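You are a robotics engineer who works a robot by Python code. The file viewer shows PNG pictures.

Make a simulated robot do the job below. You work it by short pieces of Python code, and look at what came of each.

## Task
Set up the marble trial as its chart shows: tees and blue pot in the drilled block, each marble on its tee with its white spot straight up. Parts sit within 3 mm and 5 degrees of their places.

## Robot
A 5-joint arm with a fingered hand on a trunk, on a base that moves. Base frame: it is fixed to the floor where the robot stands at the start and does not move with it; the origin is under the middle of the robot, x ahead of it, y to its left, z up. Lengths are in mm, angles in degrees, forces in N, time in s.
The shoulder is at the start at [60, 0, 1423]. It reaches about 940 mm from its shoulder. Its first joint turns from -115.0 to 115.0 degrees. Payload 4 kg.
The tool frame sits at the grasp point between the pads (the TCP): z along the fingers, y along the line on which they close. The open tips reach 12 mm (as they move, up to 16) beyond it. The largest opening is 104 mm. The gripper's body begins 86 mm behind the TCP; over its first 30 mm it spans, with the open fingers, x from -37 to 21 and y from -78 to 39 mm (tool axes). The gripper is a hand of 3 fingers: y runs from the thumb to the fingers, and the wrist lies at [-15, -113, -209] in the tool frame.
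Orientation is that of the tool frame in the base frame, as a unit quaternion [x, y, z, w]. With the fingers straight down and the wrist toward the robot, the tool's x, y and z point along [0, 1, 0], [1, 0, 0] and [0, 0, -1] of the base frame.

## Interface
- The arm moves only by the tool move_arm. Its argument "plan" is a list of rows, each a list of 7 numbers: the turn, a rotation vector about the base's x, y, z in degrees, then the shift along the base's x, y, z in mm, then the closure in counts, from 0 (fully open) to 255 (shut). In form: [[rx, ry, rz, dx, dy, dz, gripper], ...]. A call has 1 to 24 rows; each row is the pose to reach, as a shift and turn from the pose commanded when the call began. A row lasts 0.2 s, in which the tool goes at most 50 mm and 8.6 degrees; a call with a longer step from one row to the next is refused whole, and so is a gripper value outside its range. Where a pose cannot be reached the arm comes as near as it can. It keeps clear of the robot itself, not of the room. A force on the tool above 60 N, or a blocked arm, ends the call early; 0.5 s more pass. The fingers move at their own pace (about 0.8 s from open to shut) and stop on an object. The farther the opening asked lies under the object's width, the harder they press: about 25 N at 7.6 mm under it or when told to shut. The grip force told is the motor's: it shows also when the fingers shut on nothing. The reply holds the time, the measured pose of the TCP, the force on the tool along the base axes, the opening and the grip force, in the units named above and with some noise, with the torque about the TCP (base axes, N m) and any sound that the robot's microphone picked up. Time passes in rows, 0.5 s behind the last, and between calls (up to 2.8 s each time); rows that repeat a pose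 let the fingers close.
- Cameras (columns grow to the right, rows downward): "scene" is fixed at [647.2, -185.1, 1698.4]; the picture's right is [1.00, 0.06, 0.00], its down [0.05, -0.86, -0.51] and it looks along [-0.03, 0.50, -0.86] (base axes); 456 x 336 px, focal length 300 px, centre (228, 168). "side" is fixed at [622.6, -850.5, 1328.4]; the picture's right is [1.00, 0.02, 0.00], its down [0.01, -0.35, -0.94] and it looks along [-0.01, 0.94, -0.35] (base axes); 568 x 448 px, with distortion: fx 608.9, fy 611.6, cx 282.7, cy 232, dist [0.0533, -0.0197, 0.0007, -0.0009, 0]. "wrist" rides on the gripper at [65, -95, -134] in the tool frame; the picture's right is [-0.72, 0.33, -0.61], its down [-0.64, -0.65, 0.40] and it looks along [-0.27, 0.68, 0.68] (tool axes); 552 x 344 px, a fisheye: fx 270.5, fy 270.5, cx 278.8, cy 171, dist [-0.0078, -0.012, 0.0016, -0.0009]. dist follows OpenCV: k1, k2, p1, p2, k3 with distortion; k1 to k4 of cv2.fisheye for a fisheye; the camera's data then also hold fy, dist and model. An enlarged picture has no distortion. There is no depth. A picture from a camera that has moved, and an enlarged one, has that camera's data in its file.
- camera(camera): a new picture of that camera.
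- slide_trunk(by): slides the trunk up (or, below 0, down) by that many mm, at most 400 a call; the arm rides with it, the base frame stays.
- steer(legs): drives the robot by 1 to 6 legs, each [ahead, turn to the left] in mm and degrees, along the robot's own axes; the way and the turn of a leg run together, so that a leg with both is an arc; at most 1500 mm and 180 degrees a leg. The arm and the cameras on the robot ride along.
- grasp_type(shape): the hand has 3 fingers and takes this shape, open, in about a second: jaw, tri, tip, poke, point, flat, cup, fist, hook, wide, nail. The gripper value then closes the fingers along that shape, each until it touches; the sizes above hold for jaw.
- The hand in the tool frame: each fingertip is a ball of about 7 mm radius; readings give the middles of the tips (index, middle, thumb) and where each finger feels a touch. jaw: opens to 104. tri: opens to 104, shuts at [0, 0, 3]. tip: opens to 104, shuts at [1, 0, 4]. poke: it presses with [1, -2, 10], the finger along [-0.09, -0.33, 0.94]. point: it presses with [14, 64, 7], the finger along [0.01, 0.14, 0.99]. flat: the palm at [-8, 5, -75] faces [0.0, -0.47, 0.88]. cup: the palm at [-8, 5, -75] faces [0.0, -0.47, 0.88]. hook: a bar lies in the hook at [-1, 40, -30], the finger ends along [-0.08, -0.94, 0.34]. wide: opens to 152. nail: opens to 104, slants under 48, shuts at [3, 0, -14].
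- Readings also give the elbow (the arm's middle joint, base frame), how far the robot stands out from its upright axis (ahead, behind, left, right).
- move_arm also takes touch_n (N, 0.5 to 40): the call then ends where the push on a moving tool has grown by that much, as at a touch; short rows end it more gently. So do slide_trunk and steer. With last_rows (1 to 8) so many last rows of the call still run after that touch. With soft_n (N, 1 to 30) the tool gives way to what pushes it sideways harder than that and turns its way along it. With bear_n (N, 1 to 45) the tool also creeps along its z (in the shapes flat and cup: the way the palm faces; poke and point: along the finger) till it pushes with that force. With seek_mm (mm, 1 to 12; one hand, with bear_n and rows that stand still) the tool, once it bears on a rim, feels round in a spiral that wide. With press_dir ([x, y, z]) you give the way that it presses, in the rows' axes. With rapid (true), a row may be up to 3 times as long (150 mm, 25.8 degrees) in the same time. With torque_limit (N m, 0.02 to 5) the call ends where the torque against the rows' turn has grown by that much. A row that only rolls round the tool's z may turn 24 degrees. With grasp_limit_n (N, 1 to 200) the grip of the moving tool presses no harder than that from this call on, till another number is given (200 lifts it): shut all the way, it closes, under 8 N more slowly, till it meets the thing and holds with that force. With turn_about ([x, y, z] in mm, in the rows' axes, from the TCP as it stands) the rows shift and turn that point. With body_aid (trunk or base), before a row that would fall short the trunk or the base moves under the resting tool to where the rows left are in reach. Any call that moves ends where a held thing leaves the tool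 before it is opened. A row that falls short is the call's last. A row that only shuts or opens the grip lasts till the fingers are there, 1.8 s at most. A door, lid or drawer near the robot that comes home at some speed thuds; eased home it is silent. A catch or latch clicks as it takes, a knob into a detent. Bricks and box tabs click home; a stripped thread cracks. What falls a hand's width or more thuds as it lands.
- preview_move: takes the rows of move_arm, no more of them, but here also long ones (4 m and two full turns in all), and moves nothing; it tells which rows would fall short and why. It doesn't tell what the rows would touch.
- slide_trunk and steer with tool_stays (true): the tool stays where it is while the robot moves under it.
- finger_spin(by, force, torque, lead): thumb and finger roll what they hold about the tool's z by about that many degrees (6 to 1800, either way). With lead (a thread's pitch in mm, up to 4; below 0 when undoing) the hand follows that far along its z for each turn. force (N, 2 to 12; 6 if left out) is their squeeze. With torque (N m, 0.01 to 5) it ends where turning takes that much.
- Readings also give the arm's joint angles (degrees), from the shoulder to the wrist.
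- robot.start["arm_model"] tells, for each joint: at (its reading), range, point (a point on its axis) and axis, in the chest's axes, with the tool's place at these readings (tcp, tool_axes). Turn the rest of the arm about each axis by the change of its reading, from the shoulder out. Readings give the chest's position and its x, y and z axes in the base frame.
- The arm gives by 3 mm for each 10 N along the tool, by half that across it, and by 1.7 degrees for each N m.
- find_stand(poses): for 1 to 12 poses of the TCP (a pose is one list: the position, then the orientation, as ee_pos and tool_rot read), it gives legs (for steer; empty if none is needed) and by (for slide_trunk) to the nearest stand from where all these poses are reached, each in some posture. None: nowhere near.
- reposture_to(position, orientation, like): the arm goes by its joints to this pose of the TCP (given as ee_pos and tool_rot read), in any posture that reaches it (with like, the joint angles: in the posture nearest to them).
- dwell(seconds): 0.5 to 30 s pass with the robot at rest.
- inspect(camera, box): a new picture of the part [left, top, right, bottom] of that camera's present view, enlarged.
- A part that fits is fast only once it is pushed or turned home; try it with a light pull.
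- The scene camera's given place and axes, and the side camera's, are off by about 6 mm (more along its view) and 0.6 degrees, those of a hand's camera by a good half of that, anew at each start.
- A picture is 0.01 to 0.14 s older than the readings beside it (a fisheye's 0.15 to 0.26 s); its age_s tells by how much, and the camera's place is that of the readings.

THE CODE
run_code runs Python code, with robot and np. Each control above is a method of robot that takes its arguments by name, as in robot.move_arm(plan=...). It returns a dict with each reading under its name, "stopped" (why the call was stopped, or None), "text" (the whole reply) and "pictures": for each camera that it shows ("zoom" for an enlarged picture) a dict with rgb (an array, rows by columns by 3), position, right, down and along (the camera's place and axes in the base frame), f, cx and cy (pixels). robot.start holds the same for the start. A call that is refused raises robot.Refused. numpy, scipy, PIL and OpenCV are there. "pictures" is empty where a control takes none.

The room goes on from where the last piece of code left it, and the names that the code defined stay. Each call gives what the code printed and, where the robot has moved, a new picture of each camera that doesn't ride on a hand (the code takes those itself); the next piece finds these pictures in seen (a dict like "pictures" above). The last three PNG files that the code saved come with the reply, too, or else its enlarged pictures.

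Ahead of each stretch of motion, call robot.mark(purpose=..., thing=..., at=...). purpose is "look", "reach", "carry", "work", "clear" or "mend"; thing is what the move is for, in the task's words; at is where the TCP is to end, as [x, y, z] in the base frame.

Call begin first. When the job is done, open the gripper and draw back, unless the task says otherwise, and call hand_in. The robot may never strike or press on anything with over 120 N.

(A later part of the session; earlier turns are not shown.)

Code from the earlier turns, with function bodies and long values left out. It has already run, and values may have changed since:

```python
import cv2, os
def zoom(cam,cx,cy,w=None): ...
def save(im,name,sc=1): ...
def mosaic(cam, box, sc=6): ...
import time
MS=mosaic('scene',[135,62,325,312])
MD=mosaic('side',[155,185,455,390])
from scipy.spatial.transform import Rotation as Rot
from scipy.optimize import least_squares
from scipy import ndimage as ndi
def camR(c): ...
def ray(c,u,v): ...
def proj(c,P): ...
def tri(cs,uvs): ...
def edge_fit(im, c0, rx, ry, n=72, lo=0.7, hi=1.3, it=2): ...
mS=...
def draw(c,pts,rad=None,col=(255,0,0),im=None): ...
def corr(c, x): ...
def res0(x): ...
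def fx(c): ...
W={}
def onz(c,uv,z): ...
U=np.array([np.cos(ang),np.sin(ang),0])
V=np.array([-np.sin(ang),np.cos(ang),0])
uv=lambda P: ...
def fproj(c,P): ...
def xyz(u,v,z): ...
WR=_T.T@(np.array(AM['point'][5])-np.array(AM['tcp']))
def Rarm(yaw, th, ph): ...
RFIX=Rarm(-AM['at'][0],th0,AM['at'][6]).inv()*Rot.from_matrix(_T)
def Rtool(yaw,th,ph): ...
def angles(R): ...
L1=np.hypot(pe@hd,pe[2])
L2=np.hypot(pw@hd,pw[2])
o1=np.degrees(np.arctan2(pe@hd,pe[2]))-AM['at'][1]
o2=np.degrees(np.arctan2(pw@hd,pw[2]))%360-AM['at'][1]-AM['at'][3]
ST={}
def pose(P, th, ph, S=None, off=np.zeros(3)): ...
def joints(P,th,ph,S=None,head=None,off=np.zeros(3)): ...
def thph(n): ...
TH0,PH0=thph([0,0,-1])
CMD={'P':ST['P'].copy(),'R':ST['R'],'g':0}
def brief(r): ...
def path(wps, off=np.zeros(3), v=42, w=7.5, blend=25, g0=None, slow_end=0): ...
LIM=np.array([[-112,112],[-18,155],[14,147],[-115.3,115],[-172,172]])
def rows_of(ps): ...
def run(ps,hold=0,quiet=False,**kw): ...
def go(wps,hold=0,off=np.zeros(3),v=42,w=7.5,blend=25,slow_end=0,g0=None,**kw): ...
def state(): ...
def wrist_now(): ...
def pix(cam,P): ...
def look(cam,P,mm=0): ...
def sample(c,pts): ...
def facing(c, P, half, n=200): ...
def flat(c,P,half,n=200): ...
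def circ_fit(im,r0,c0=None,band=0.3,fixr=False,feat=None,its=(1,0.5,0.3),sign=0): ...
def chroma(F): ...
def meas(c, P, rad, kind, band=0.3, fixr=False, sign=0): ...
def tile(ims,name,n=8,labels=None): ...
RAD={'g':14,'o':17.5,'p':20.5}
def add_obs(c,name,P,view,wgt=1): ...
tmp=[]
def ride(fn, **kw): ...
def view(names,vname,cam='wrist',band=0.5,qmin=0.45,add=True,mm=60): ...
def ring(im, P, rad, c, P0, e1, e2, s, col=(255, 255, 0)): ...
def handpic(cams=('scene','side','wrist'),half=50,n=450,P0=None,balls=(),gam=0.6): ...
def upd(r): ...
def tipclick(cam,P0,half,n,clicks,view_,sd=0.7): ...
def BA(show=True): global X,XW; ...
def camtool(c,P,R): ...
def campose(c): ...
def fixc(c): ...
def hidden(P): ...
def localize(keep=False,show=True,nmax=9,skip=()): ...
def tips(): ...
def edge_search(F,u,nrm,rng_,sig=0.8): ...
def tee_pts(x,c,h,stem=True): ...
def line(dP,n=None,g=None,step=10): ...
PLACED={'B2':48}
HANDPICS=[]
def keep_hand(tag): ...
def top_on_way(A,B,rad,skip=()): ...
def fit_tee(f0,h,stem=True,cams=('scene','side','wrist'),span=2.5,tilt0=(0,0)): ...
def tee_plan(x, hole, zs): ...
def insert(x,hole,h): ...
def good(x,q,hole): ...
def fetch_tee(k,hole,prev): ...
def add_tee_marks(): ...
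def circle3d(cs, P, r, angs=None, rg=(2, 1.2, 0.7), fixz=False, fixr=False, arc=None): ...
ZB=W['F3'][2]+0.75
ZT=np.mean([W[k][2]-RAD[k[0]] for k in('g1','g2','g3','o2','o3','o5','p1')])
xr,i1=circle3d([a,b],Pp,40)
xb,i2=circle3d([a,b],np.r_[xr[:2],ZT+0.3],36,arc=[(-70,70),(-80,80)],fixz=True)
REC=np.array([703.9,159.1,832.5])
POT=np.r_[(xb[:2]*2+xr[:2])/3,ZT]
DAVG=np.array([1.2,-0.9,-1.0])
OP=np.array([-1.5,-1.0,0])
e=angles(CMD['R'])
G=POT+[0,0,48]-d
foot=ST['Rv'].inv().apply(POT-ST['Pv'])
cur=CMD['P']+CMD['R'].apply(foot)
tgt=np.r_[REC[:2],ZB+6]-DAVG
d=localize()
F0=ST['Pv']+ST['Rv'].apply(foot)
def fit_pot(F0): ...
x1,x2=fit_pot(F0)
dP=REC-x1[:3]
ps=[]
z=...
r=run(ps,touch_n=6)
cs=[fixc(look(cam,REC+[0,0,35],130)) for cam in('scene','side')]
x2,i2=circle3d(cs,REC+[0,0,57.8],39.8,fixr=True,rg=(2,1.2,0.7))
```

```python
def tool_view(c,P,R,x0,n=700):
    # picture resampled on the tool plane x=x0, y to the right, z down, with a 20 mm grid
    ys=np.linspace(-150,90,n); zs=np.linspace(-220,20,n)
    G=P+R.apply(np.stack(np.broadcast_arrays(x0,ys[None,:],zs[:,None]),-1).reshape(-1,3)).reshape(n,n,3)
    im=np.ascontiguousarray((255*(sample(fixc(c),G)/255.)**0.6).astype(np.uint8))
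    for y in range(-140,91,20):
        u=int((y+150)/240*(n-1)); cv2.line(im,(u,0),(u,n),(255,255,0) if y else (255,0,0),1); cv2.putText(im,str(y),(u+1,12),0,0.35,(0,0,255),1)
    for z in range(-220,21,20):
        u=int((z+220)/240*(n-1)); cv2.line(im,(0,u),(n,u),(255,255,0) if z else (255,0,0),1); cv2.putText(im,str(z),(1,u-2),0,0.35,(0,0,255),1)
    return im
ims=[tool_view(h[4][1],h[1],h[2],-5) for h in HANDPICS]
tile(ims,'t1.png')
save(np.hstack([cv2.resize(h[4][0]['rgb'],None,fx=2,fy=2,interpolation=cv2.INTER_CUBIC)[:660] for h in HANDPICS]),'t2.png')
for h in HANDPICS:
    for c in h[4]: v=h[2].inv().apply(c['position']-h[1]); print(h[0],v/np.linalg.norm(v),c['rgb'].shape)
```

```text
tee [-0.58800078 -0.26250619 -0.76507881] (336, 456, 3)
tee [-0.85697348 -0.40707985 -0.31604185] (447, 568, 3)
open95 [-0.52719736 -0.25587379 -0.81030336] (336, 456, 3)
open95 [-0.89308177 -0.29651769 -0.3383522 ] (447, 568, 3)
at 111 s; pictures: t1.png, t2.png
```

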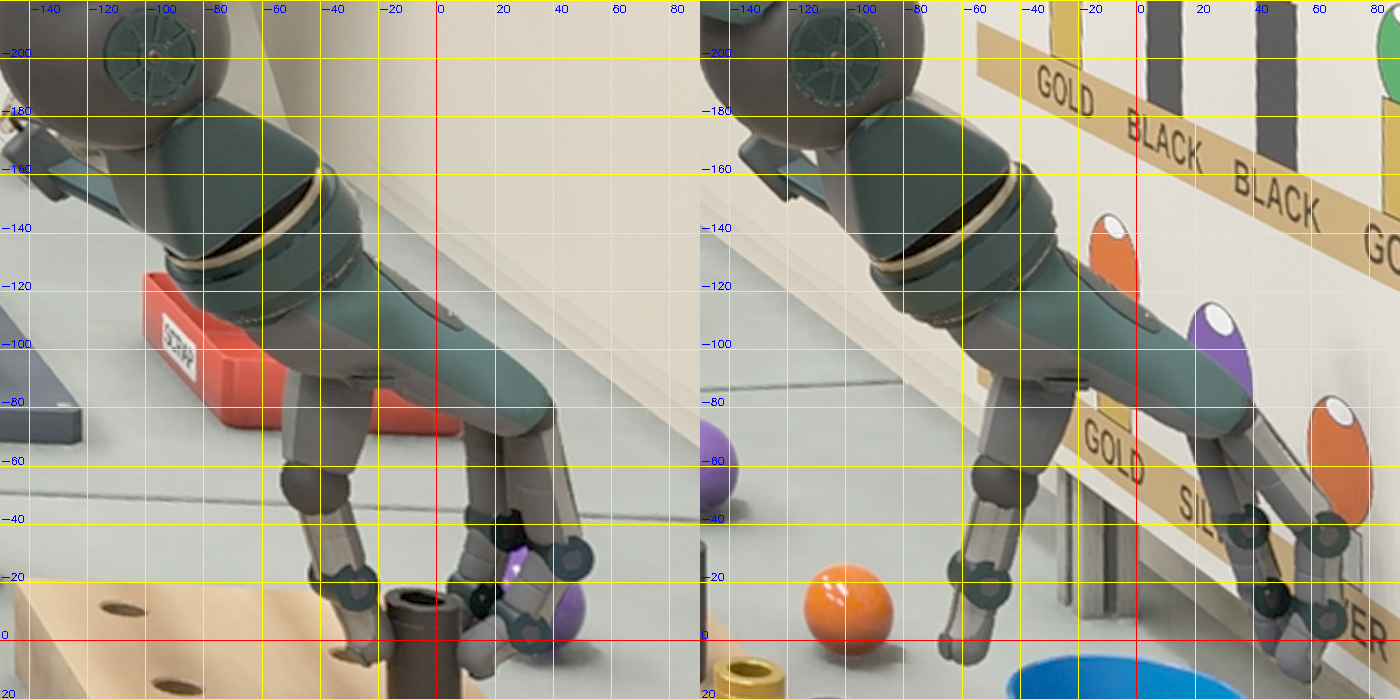

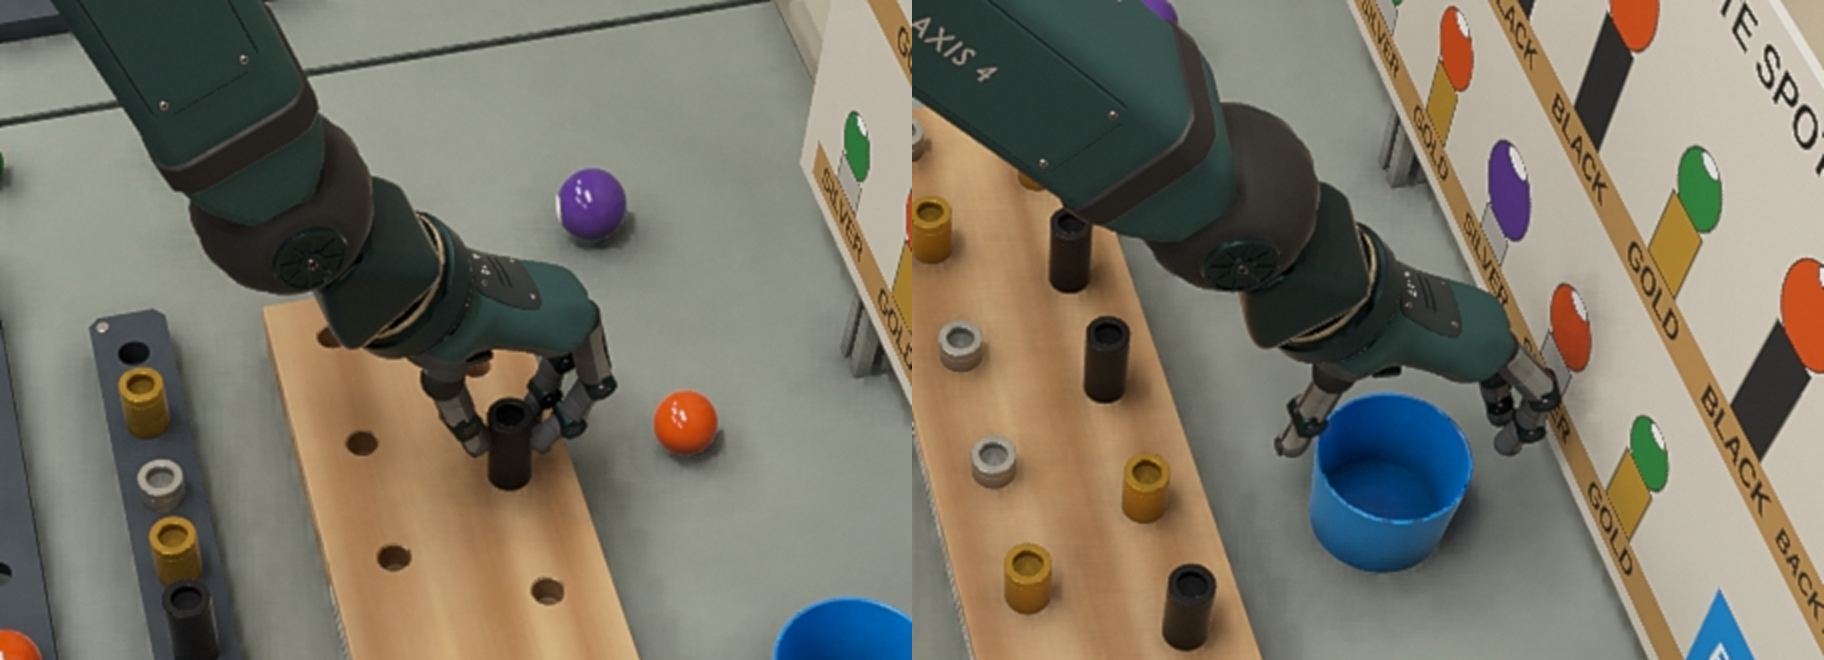

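```python
a,b=fx(MS),fx(MD)
for n_,p,q_ in [('blk',(388,229),(534,143)),('blk',(601,193),(848,114)),('blk',(886,1028),(1414,685)),('blk',(610,1094),(965,749)),('rackscrew',(451,984),(686,709)),('rackscrew',(245,247),(317,184)),('stripscrew',(298,1199),(436,917)),('rack',(382,1003),(572,733)),('rack',(470,991),(714,712)),('strip',(214,1219),(294,947)),('strip',(318,1203),(468,922))]:
    print(n_,uv(tri([a,b],[p,q_])[0]).round(1),end='; ')
SHOLE=[]
for p in [(124,292),(137,376),(151,466),(181,662),(216,889),(235,1016),(256,1152)]:
    P=onz(a,p,814.3); P,r_,q_,im=meas(MS,P,8,'hole',band=0.3); SHOLE.append(P); print('\nstrip hole',uv(P).round(1),round(r_,2),round(q_,2),end='')
print('\n',{k:uv(W[k]).round(1).tolist() for k in W if k[0] in 'gop' or k[:2] in('TB','TF')})
def hand_model(h):
    s=(h-15)/40; L=lambda a,b:a+(b-a)*s
    chains=[[((-11,h,4),7),((-13,h+L(9.4,5.7),L(-8,-13)),9.3),((-15,h+L(22,5),L(-35,-42)),10),((-17,24,-80),11)],
            [((6,h,4),7),((8,h+L(4,-2),-12),9.3),((11,h+L(13,-9),-35),10),((12,18,-76),11)],
            [((0,-h-2.5,3),7),((0,-h+L(-13,0),-19),10),((3,L(-38,-43),-50),12),((5,-35,-85),18)],
            [((0,-h-6,4),5),((0,-h-6,3.9),5)],
            [((-22,22,-84),14),((-20,-5,-101),17),((-16,-36,-112),25)],[((6,22,-84),14),((5,-5,-101),17),((-2,-36,-112),25)],
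            [((-15,-56,-133),38),((-15,-83,-169),38),((-15,-113.4,-209.2),46)],
            [((66,-98,-137),17),((73,-114,-154),17)],[((66,-105,-145),9),((10,-65,-135),9)]]
    P=[];Rr=[];Tip=[]
    for ci,ch in enumerate(chains):
        for j,((p,r),(q,r2)) in enumerate(zip(ch[:-1],ch[1:])):
            p,q=np.array(p,float),np.array(q,float); n=max(1,int(np.ceil(np.linalg.norm(q-p)/(0.8*min(r,r2)))))
            for t in np.linspace(0,1,n+1)[(0 if j==0 else 1):]:
                P.append(p+(q-p)*t); Rr.append(r+(r2-r)*t if t in(0,1) or ci>3 else min(r,r2,8.5 if ci<2 else 99)); Tip.append(ci<4 and j==0)
    return np.array(P),np.array(Rr),np.array(Tip)
ims=[]
for h_,hh in zip(HANDPICS,(14.5,55)):
    P,Rr,_=hand_model(hh)
    for c in h_[4]:
        cc=fixc(c); P0_=h_[1]+h_[2].apply([0,-30,-90]); im,e1,e2,s=facing(cc,P0_,135,600); im=np.ascontiguousarray((255*(im/255.)**0.6).astype(np.uint8))
        for p,r_ in zip(h_[1]+h_[2].apply(P),Rr): ring(im,p,r_,cc,P0_,e1,e2,s)
        ims.append(im)
tile(ims,'t1.png',2); print(len(P))
```

```text
blk [649.4 448.9 839. ]; blk [788.1 447.3 839.5]; blk [ 789.5 -120.5  839.5]; blk [ 650.8 -120.9  839.1]; rackscrew [588.5 -43.8 822.8]; rackscrew [559.  470.3 822.5]; stripscrew [ 496.  -128.9  814.6]; rack [553.  -44.8 820.4]; rack [596.3 -49.6 823.5]; strip [ 456.1 -128.3  811.7]; strip [ 504.5 -132.6  813.7]; 
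strip hole [478.2 458.  814.3] 8.35 0.74
strip hole [478.4 388.1 814.3] 8.33 0.68
strip hole [478.6 318.2 814.3] 8.36 0.68
strip hole [478.9 178.2 814.3] 8.43 0.68
strip hole [479.3  38.2 814.3] 8.43 0.63
strip hole [479.5 -31.8 814.3] 8.48 0.63
strip hole [ 479.7 -101.9  814.3] 8.49 0.63
 {'g1': [505.8, 624.6, 816.8], 'g2': [625.3, 625.4, 816.8], 'o1': [478.1, 528.3, 829.8], 'o2': [644.8, 553.9, 820.2], 'p1': [854.1, 499.0, 823.3], 'o3': [861.7, 328.9, 820.2], 'o4': [479.2, 248.4, 829.8], 'p2': [479.5, 108.2, 833.9], 'o5': [864.4, -135.3, 820.2], 'g3': [549.7, -241.8, 816.7], 'TB2': [754.8, 302.3, 886.2], 'TB1': [754.5, 378.8, 872.2], 'TF2': [683.1, 341.8, 869.7], 'TF1': [682.5, 417.0, 856.2], 'TB3': [754.9, 224.2, 886.4], 'TB4': [755.6, 145.2, 870.7], 'TF3': [682.7, 262.0, 855.9], 'TB5': [755.9, 66.9, 887.9], 'TF4': [683.4, 183.8, 855.9], 'TF5': [683.3, 105.8, 871.9]}
80
at 111 s; pictures: t1.png
```

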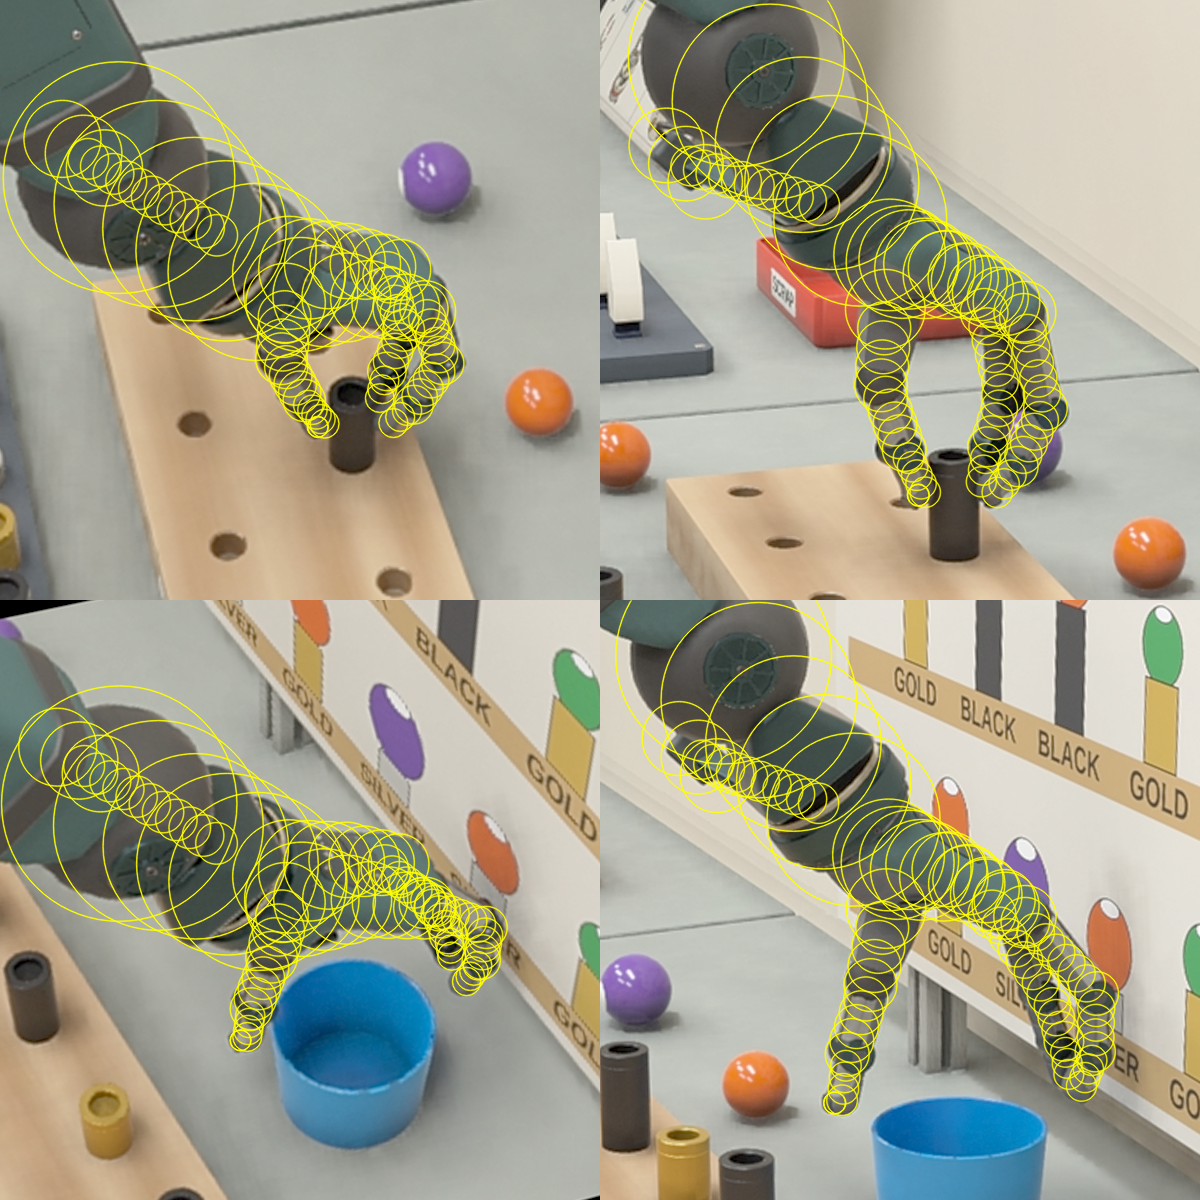

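```python
def hue(F,col):
    F=F.astype(np.float32); R_,G_,B_=F[...,0],F[...,1],F[...,2]; s=F.sum(-1)+12
    return {'g':(G_-np.maximum(R_,B_))/0.25,'o':(R_-G_)/0.42,'p':(np.minimum(B_,R_*1.7)-G_)/0.27}[col]/s
def fib(n):
    i=np.arange(n)+.5; z=1-2*i/n; a=np.pi*(1+5**.5)*i; return np.stack([np.sqrt(1-z*z)*np.cos(a),np.sqrt(1-z*z)*np.sin(a),z],-1)
SP=fib(12000); SC=fib(3000); ALPHA=24.0
CAPM=((SC@SP.T)>np.cos(np.radians(ALPHA))).astype(np.float32)
RINGM=((SC@SP.T)>np.cos(np.radians(ALPHA+9))).astype(np.float32)-CAPM
def ballfit(c,P,col,span=3.0):
    # middle of a marble in one picture, from the edges where its own colour ends
    r=RAD[col]; P=np.asarray(P,float); cc=fixc(c); D=np.linalg.norm(P-cc['position']); ra=r/np.sqrt(1-(r/D)**2)
    for it,bd in enumerate((span,1.2,0.7)):
        im,e1,e2,s=facing(cc,P,r*1.6,200); Hm=cv2.GaussianBlur(hue(im,col),(0,0),1.0); Lg=cv2.GaussianBlur(np.sqrt(im.astype(np.float32)),(0,0),1.0)
        a=np.linspace(0,2*np.pi,120,endpoint=False); t=(ra+np.linspace(-bd-1.0,bd+1.0,61))/s
        x=99.5+np.cos(a)[:,None]*t; y=99.5+np.sin(a)[:,None]*t
        v=ndi.map_coordinates(Hm,[y,x],order=1,mode='nearest'); dt=(t[1]-t[0])*s; m=int(round(1.0/dt))
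        step=v[:,:-2*m]-v[:,2*m:]
        gl=np.linalg.norm(np.gradient(np.stack([ndi.map_coordinates(Lg[...,k],[y,x],order=1,mode='nearest') for k in range(3)],-1),axis=1),axis=2)[:,m:-m]
        g=gl*np.clip(step,0,1); i=g.argmax(1); n=np.arange(120)
        ok=(step[n,i]>0.3)&(i>0)&(i<g.shape[1]-1)&(v[n,i]>0.45)
        Q=np.stack([x[n,i+m],y[n,i+m]],-1)[ok]; Q=(Q-99.5)*s
        if len(Q)<20: return P,0.,im,0.
        if it==0:
            gg=np.arange(-span,span+.01,0.25); G=np.stack(np.meshgrid(gg,gg),-1).reshape(-1,2)
            c0=G[np.exp(-((np.linalg.norm(Q[None]-G[:,None],axis=2)-ra)/0.3)**2).sum(1).argmax()]
        else: c0=np.zeros(2)
        o=least_squares(lambda x:np.r_[np.linalg.norm(Q-x[:2],axis=1)-ra-x[2],x[2]*3],np.r_[c0,0],loss='cauchy',f_scale=0.12)
        P=P+o.x[0]*e1+o.x[1]*e2
    inl=np.abs(o.fun[:-1])<0.3; N=Q[inl]/np.linalg.norm(Q[inl],axis=1,keepdims=True)
    qual=np.linalg.eigvalsh(N.T@N/60)[0] if inl.sum()>3 else 0
    return P,qual,im,o.x[2]
def spotfit(cs,Ps,col,s0=None,cone=180,alpha=None):
    # cs: raw pictures, Ps: the marble's middle as seen in each
    r=RAD[col]; sc=np.zeros(len(SC)); seen=np.zeros(len(SC)); info=[]
    for c,P in zip(cs,Ps):
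        cc=fixc(c); vd=cc['position']-(P+r*SP); vd/=np.linalg.norm(vd,axis=1,keepdims=True); cs_=(vd*SP).sum(1)
        F=sample(cc,(P+r*SP)[None])[0].astype(np.float32); Hh=hue(F,col); br=F.min(1)
        lvl=np.percentile(F.max(1)[(Hh>0.6)&(cs_>0.2)],50) if ((Hh>0.6)&(cs_>0.2)).sum()>30 else 150
        wv=np.clip((cs_-0.15)*2,0,1); white=(Hh<0.35)*np.clip((br/lvl-0.55)/0.25,0,1)*wv; colr=(Hh>0.55)*wv
        sc+=CAPM@(white-1.5*colr)+RINGM@(0.15*colr-0.7*white); seen+=CAPM@colr; info.append((cc,P,lvl))
    if s0 is not None: sc=np.where(SC@s0>np.cos(np.radians(cone)),sc,-1e9)
    s=SC[sc.argmax()]; al=ALPHA if alpha is None else alpha; score=sc.max(); nin=0; sd=99
    A=np.linspace(0,2*np.pi,72,endpoint=False)
    for rg in (10,6,4):
        e1=np.cross(s,[0.3,0.5,0.81]); e1/=np.linalg.norm(e1); e2=np.cross(s,e1); E=[];Wt=[]
        t=np.radians(al+np.linspace(-rg-3,rg+3,53)); rad_=np.cos(A)[:,None]*e1+np.sin(A)[:,None]*e2
        Dn=np.cos(t)[None,:,None]*s+np.sin(t)[None,:,None]*rad_[:,None,:]; m=int(round(3/np.degrees(t[1]-t[0]))); n=np.arange(72)
        for cc,P,lvl in info:
            F=sample(cc,P+r*Dn).astype(np.float32); Hh=hue(F,col); lo=F[...,{'g':0,'o':2,'p':1}[col]]
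            g=-np.gradient(ndi.gaussian_filter1d(lo,1.5,axis=1),axis=1)[:,m:-m]*np.clip(Hh[:,2*m:]-Hh[:,:-2*m],0,1); i=g.argmax(1)
            D=Dn[n,i+m]; vd=cc['position']-(P+r*D); vd/=np.linalg.norm(vd,axis=1,keepdims=True); cv_=(vd*D).sum(1)
            ok=(i>0)&(i<g.shape[1]-1)&(Hh[n,i+2*m]>0.5)&(Hh[n,i]<0.4)&(cv_>0.2)&(F[n,i].min(1)>0.4*lvl)
            E.append(D[ok]); Wt.append(cv_[ok])
        E=np.vstack(E); Wt=np.concatenate(Wt)
        if len(E)<10: break
        def f(x):
            q=s+np.radians(x[0])*e1+np.radians(x[1])*e2; q/=np.linalg.norm(q)
            return np.r_[(np.degrees(np.arccos(np.clip(E@q,-1,1)))-x[2])*Wt,(x[2]-ALPHA)*1.0]
        o=least_squares(f,[0,0,al],loss='cauchy',f_scale=0.6)
        s=s+np.radians(o.x[0])*e1+np.radians(o.x[1])*e2; s/=np.linalg.norm(s); al=o.x[2]; nin=int((np.abs(o.fun)<1).sum())
    ims=[]
    e1=np.cross(s,[0.3,0.5,0.81]); e1/=np.linalg.norm(e1); e2=np.cross(s,e1)
    for cc,P,lvl in info:
        im,f1,f2,sc_=facing(cc,P,r*1.5,260); im=np.ascontiguousarray((255*(im/255.)**0.8).astype(np.uint8)); ring(im,P,r,cc,P,f1,f2,sc_)
        for a_ in A[::2]:
            D=np.cos(np.radians(al))*s+np.sin(np.radians(al))*(np.cos(a_)*e1+np.sin(a_)*e2)
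            if D@(cc['position']-P-r*D)>0: ring(im,P+r*D,0.1,cc,P,f1,f2,sc_,(0,0,255))
        ims.append(im)
    return s,dict(score=round(float(score)),nin=nin,al=round(float(al),1),seen=seen),ims
def azel(s): return np.array([np.degrees(np.arctan2(s@V,s@U)),np.degrees(np.arcsin(np.clip(s[2],-1,1)))]).round(1)
SPOT={};SEEN={};ims=[];lb=[]
w1pics={k:c for c,k,P,q in tmp if k[0] in 'gop'}
for k in mS:
    cs=[MS,MD]+([w1pics[k]] if k in w1pics else []); fits=[ballfit(c,W[k],k[0]) for c in cs]
    s,inf,im=spotfit(cs,[f[0] for f in fits],k[0]); SEEN[k]=inf.pop('seen')
    print(k,azel(s),inf,[(round(f[1],2),round(f[3],2)) for f in fits])
    if inf['nin']>25: SPOT[k]=s
    ims+=im; lb+=[k]*len(im)
tile(ims,'t1.png',7,lb)
```

```text
g1 [-97.2  -1.5] {'score': 1378, 'nin': 138, 'al': 25.4} [(np.float64(0.71), np.float64(-0.02)), (np.float64(0.57), np.float64(0.11)), (np.float64(0.48), np.float64(0.04))]
g2 [-86.6 -12. ] {'score': 1089, 'nin': 133, 'al': 25.3} [(np.float64(0.7), np.float64(0.0)), (np.float64(0.77), np.float64(0.08)), (np.float64(0.46), np.float64(0.11))]
o1 [-144.  -53.] {'score': 18, 'nin': 0, 'al': 24.0} [(np.float64(0.52), np.float64(0.05)), (np.float64(0.58), np.float64(-0.03)), (np.float64(0.77), np.float64(0.11))]
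o2 [-165.9  -48.1] {'score': 12, 'nin': 0, 'al': 24.0} [(np.float64(0.66), np.float64(0.0)), (np.float64(0.82), np.float64(-0.13)), (np.float64(0.57), np.float64(-0.26))]
p1 [170.2  -5.5] {'score': 539, 'nin': 90, 'al': 24.7} [(np.float64(0.51), np.float64(-0.13)), (np.float64(0.35), np.float64(-0.06)), (np.float64(0.5), np.float64(-0.05))]
o3 [-174.6  -58.7] {'score': 9, 'nin': 0, 'al': 24.0} [(np.float64(0.61), np.float64(-0.02)), (np.float64(0.95), np.float64(-0.15)), (np.float64(0.58), np.float64(-0.24))]
o4 [ -2.7 -15. ] {'score': 7, 'nin': 0, 'al': 24.0} [(np.float64(0.85), np.float64(0.39)), (np.float64(0.49), np.float64(0.13)), (np.float64(0.98), np.float64(0.19))]
p2 [ -8.6 -19.4] {'score': 6, 'nin': 0, 'al': 24.0} [(np.float64(0.42), np.float64(0.05)), (np.float64(0.43), np.float64(-0.1)), (np.float64(0.92), np.float64(0.31))]
o5 [-111.9   14.2] {'score': 828, 'nin': 119, 'al': 24.7} [(np.float64(0.56), np.float64(-0.2)), (np.float64(0.58), np.float64(-0.11))]
g3 [-27.9   9.3] {'score': 271, 'nin': 71, 'al': 22.7} [(np.float64(0.72), np.float64(0.1)), (np.float64(0.57), np.float64(0.16))]
at 111 s; pictures: t1.png
```

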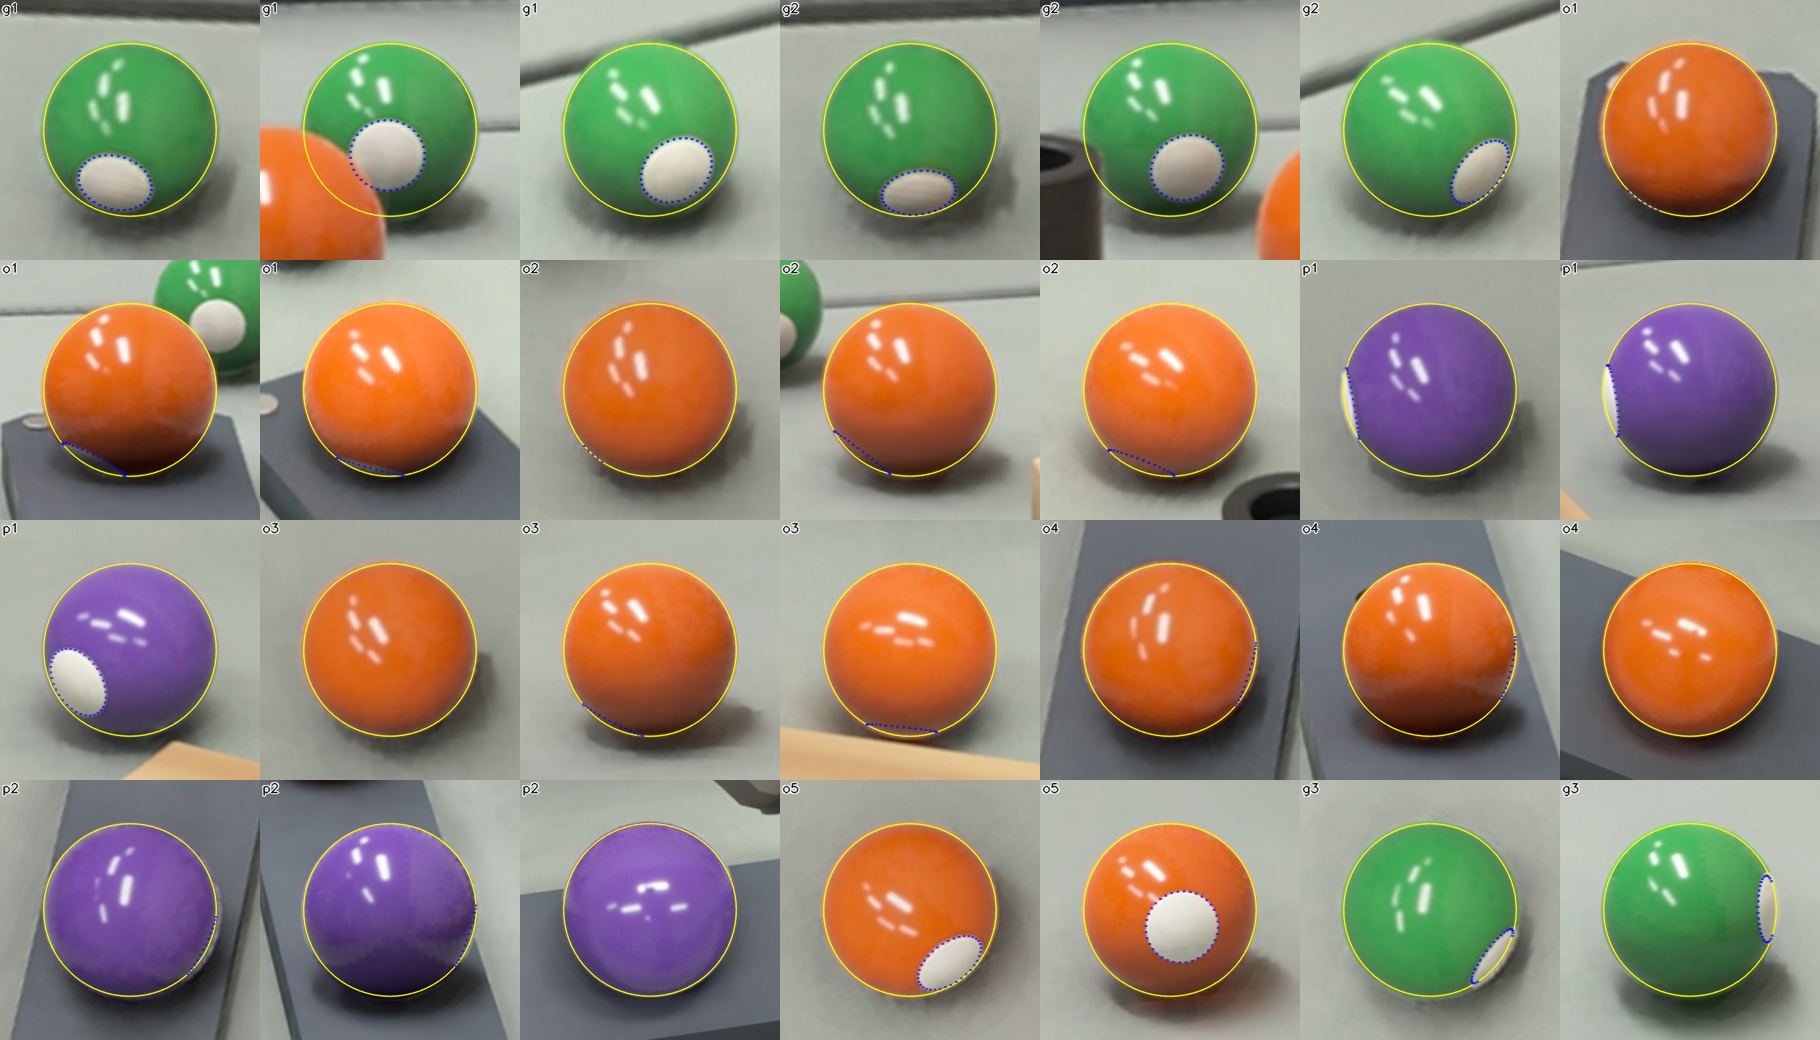

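```python
ALPHA=24.8
ims=[];lb=[]
z0=dict(robot.start['pictures']['wrist'],cam='wrist')
for k in ('o1','o2','o3','o4','p2'):
    for c in (MS,MD,w1pics[k]):
        cc=fixc(c); P=ballfit(c,W[k],k[0])[0]; im=facing(cc,P,RAD[k[0]]*1.3,360)[0]
        ims.append((255*(im/255.)**0.6).astype(np.uint8)); lb.append(k+' '+c['cam'])
tile([ims[3*i+j] for j in range(3) for i in range(5)],'t1.png',5,[lb[3*i+j] for j in range(3) for i in range(5)])
zz=dict(z,cam='wrist'); print(zz['f'],zz['position'])
ims=[]
for k in ('o1','o4'):
    cc=fixc(zz); im=facing(cc,W[k],RAD[k[0]]*1.5,400)[0]; ims.append((255*(im/255.)**0.5).astype(np.uint8))
tile(ims,'t2.png')
```

```text
Traceback (most recent call last):
  File "code41", line 10, in <module>
    zz=dict(z,cam='wrist'); print(zz['f'],zz['position'])
TypeError: 'numpy.float64' object is not iterable
at 111 s; pictures: t1.png
```

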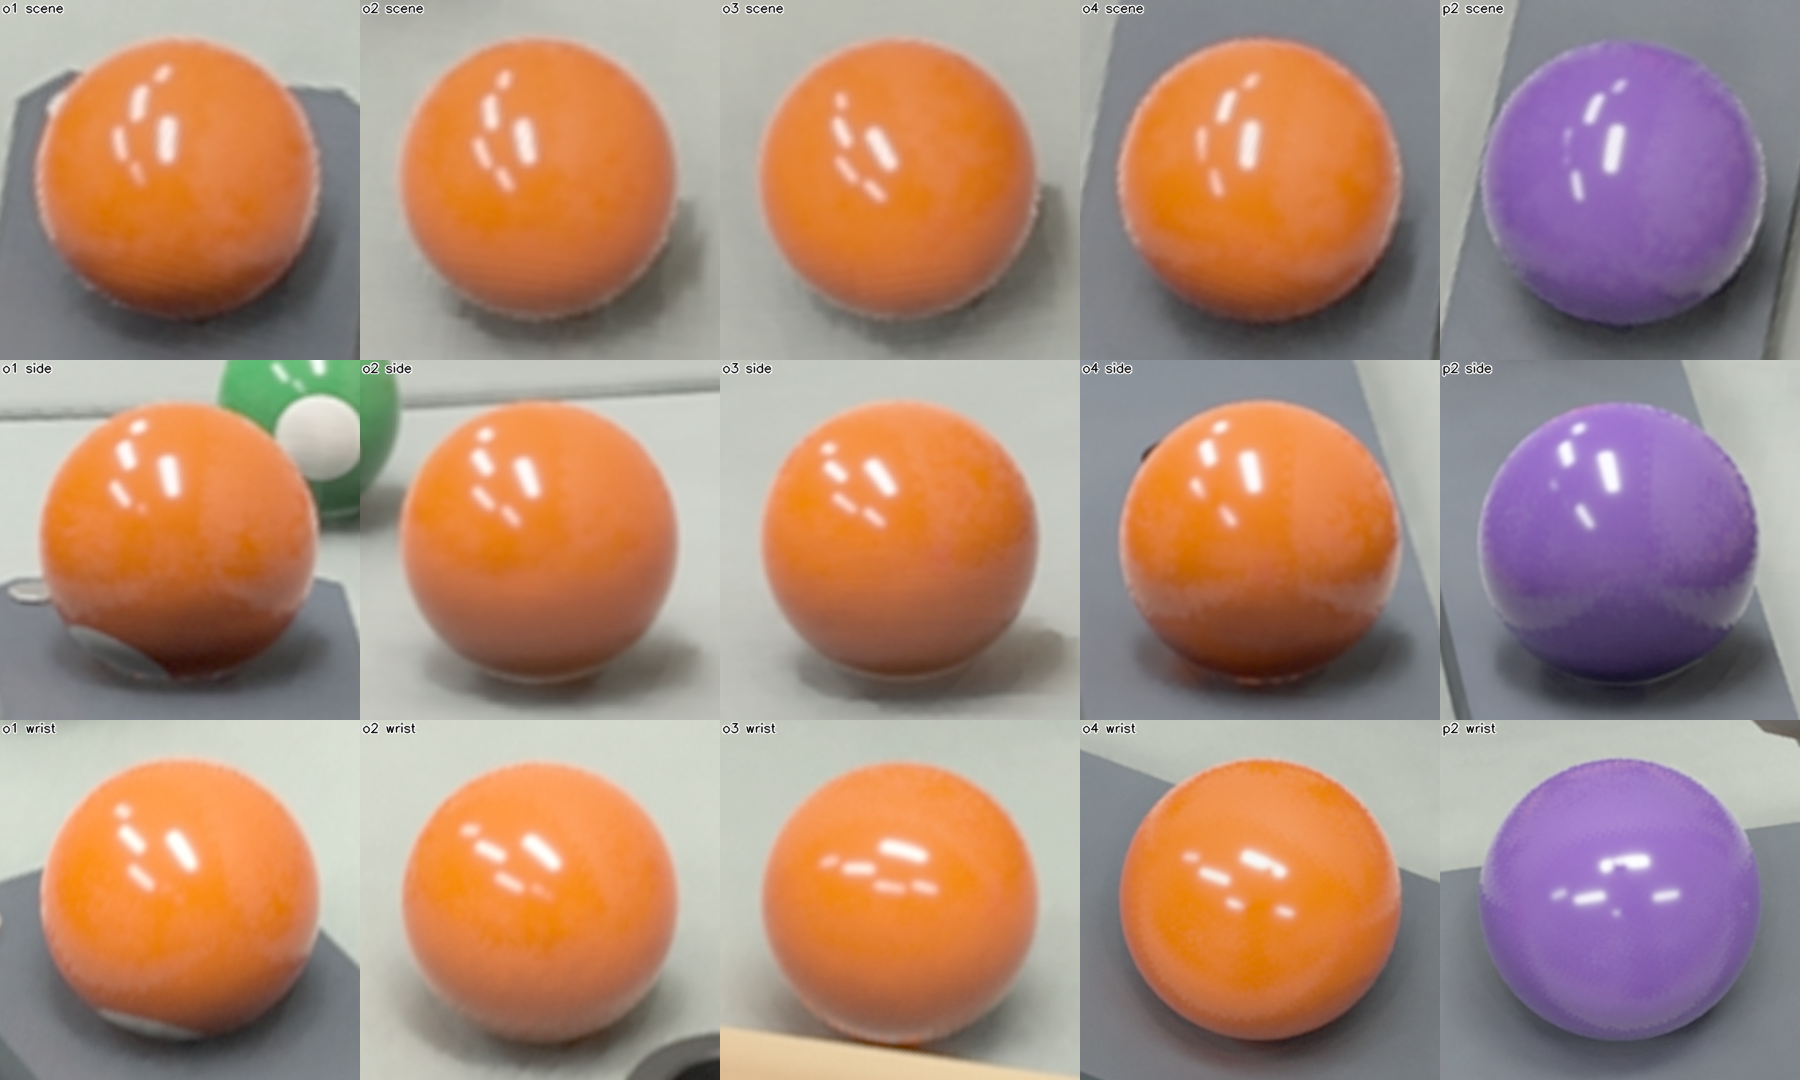

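```python
def dirn(az,el): az,el=np.radians([az,el]); return np.cos(el)*(np.cos(az)*U+np.sin(az)*V)+np.array([0,0,np.sin(el)])
SPOT['o1']=dirn(-144,-53)
UVM=np.array([U,V,[0,0,1.]])
MAR={k:W[k].copy() for k in mS}
TEE={k:np.r_[W[k][:2],ZB+h] for k,h in PLACED.items()}
WANT={'B1':'o','B2':'p','B3':'o','B4':'g','B5':'o','F1':'g','F2':'o','F3':'p','F4':'o','F5':'g'}
SH_={f'S{i}':xyz(478.0+0.19*i,528.2-70.0*i,814.3) for i in range(10)}
def seat(loc,col):
    r=RAD[col]
    return TEE[loc]+[0,0,np.sqrt(r*r-7.7**2)] if loc in TEE else SH_[loc]+[0,0,np.sqrt(r*r-8.2**2)]
BOX=[((413,-420,700),(1060,2000,ZT),1),((649,-122,790),(790,449,ZB),1),((553,-53,790),(597,480,822.5),1),((456,-138,790),(504,566,814.5),1),
     ((962,-150,862),(985,475,1195),0),((965,365,790),(1000,400,870),0),((965,-75,790),(1000,-30,870),0),((1045,-2000,0),(1200,3000,3000),0),((490,745,790),(800,1100,900),0),((800,780,790),(950,980,850),0),((708,-146,790),(732,-120,810),1)]
def clearance(Pw,Rr,Tip,mar,own=None):
    # Pw (...,n,3): smallest gap of the spheres; fingertips may come 4 mm nearer to the surfaces and to the own tee
    Q=Pw@UVM.T; soft=4.0*Tip; best=np.full(Q.shape[:-1],1e3)
    for lo,hi,sup in BOX:
        lo,hi=np.array(lo,float),np.array(hi,float); d=np.abs(Q-(lo+hi)/2)-(hi-lo)/2
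        best=np.minimum(best,np.linalg.norm(np.maximum(d,0),axis=-1)+np.minimum(d.max(-1),0)-Rr+(soft if sup else -4))
    for k,P,rad in [(k,P,12) for k,P in TEE.items()]+[('pot',REC+[0,0,58],41)]:
        d=np.stack([np.linalg.norm(Pw[...,:2]-P[:2],axis=-1)-rad,Pw[...,2]-P[2]],-1)
        best=np.minimum(best,np.linalg.norm(np.maximum(d,0),axis=-1)+np.minimum(d.max(-1),0)-Rr+(soft*0.6 if k==own else 0))
    for k,P in mar.items(): best=np.minimum(best,np.linalg.norm(Pw-P,axis=-1)-RAD[k[0]]-Rr-3)
    return best.min(-1)
OM=np.array([-2.0,-1.0,3.5])
def poses_v(P,TH,PH,off,S=None,head=None):
    S=ST['S'] if S is None else S; head=ST['head'] if head is None else head
    R0_=Rot.from_euler('ZYX',np.stack([0*TH,TH,PH],-1),degrees=True)*RFIX
    w=R0_.apply(WR-off); d=np.asarray(P,float)-S
    yaw=np.arctan2(d[...,1],d[...,0])+np.arcsin(np.clip(w[:,1]/np.hypot(d[...,0],d[...,1]),-1,1))
    R=Rot.from_euler('z',yaw[:,None])*R0_; T=P-R.apply(off); w=T+R.apply(WR)-S
    h=w[:,0]*np.cos(yaw)+w[:,1]*np.sin(yaw); D=np.hypot(h,w[:,2]); c=(D*D-L1*L1-L2*L2)/(2*L1*L2); e=np.arccos(np.clip(c,-1,1))
    a=np.degrees(np.arctan2(h,w[:,2])-np.arctan2(L2*np.sin(e),L1+L2*np.cos(e))); q2=a-o1; q4=a+np.degrees(e)-o2-q2
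    J=np.stack([head-np.degrees(yaw),q2,q4,TH+90-q2-q4,PH],-1)
    ok=(c<0.975)&np.all((J>LIM[:,0]+3)&(J<LIM[:,1]-3),1)&(h>60)
    return T,R,J,ok
def updir(R):
    # way off the marble: as near to straight up as the open fingers allow
    y=R.apply([0,1.,0]); u=np.array([0,0,1.])-y*y[...,2:3]; return u/np.linalg.norm(u,axis=-1,keepdims=True)
def feas(P,col,TH,PH,mar,own=None,S=None,head=None,off=None):
    off=OM if off is None else off; r=RAD[col]
    T,R,J,ok=poses_v(P,TH,PH,off,S,head); M=R.as_matrix(); up=updir(R); cl=np.full(len(TH),-99.)
    ok&=poses_v(P+up*45,TH,PH,off,S,head)[3]; idx=np.where(ok)[0]; c=np.full(len(idx),1e3)
    for h,lifts in ((r+3.5,(0,)),(r+11,(0,15,35))):
        Ph,Rr,Tip=hand_model(h)
        for lf in lifts:
            m=c>0; i=idx[m]
            c[m]=np.minimum(c[m],clearance(np.einsum('nij,kj->nki',M[i],Ph)+(T[i]+up[i]*lf)[:,None],Rr,Tip,mar,own))
    cl[idx]=c
    return cl,R
gt,gp=np.arange(-5,126,2.5),np.arange(-165,166,3.)
GT,GP=[x.ravel() for x in np.meshgrid(gt,gp,indexing='ij')]
import matplotlib
```

```text
Traceback (most recent call last):
  File "code42", line 53, in <module>
    import matplotlib
ModuleNotFoundError: No module named 'matplotlib'
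at 111 s; pictures: none, as the robot has not moved
```

```python
t=time.time(); FM={}; FT={}
for k in MAR: FM[k]=feas(MAR[k],k[0],GT,GP,{j:P for j,P in MAR.items() if j!=k})
for k in TEE: FT[k]=feas(seat(k,WANT[k]),WANT[k],GT,GP,MAR,own=k)
print(time.time()-t)
def fmap(cl):
    im=np.zeros((len(gt),len(gp),3),np.uint8); c=cl.reshape(len(gt),len(gp))
    im[c>-98]=(70,70,70); im[c>2]=(200,160,0); im[c>4]=(0,200,0); im[c>8]=(120,255,120)
    im=cv2.resize(im,None,fx=3,fy=3,interpolation=cv2.INTER_NEAREST)
    for p in(-90,0,90): im[:,int((p+165)/3*3+1)]=(255,255,255)
    for t_ in(0,53,90): im[int((t_+5)/2.5*3+1)]=(255,255,255)
    return im
tile([fmap(FM[k][0]) for k in FM]+[fmap(FT[k][0]) for k in FT],'t1.png',5,list(FM)+list(FT))
for k,s in SPOT.items():
    cl,R=FM[k]; m=cl>4; n=R[np.where(m)[0]].inv().apply(s)
    for tk in TEE:
        if WANT[tk]!=k[0]: continue
        c2,R2=FT[tk]; n2=R2[np.where(c2>4)[0]].inv().apply([0,0,1.]); Dm=n@n2.T; i,j=np.unravel_index(Dm.argmax(),Dm.shape)
        print(k,tk,'miss %.0f'%np.degrees(np.arccos(min(1,Dm.max()))),GT[m][i],GP[m][i],GT[c2>4][j],GP[c2>4][j],end=' | ')
    print()
```

```text
95.36377382278442
g1 F1 miss 8 30.0 60.0 40.0 -57.0 | g1 B4 miss 8 30.0 60.0 40.0 -57.0 | g1 F5 miss 8 30.0 60.0 40.0 -57.0 | 
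g2 F1 miss 0 15.0 51.0 30.0 -63.0 | g2 B4 miss 0 15.0 51.0 30.0 -63.0 | g2 F5 miss 0 15.0 51.0 30.0 -63.0 | 
p1 B2 miss 0 20.0 -42.0 47.5 81.0 | p1 F3 miss 0 20.0 -42.0 47.5 81.0 | 
o5 B1 miss 0 42.5 24.0 5.0 -51.0 | o5 F2 miss 0 32.5 18.0 2.5 -57.0 | o5 B3 miss 0 32.5 15.0 2.5 -60.0 | o5 B5 miss 0 32.5 15.0 2.5 -60.0 | o5 F4 miss 4 45.0 3.0 10.0 -72.0 | 
g3 F1 miss 19 60.0 27.0 0.0 60.0 | g3 B4 miss 19 60.0 27.0 0.0 60.0 | g3 F5 miss 23 60.0 27.0 5.0 57.0 | 
o1 B1 miss 15 17.5 75.0 10.0 -96.0 | o1 F2 miss 4 15.0 -78.0 17.5 90.0 | o1 B3 miss 4 15.0 -78.0 17.5 90.0 | o1 B5 miss 4 15.0 -78.0 17.5 90.0 | o1 F4 miss 16 17.5 75.0 15.0 -93.0 |
at 111 s; pictures: t1.png
```

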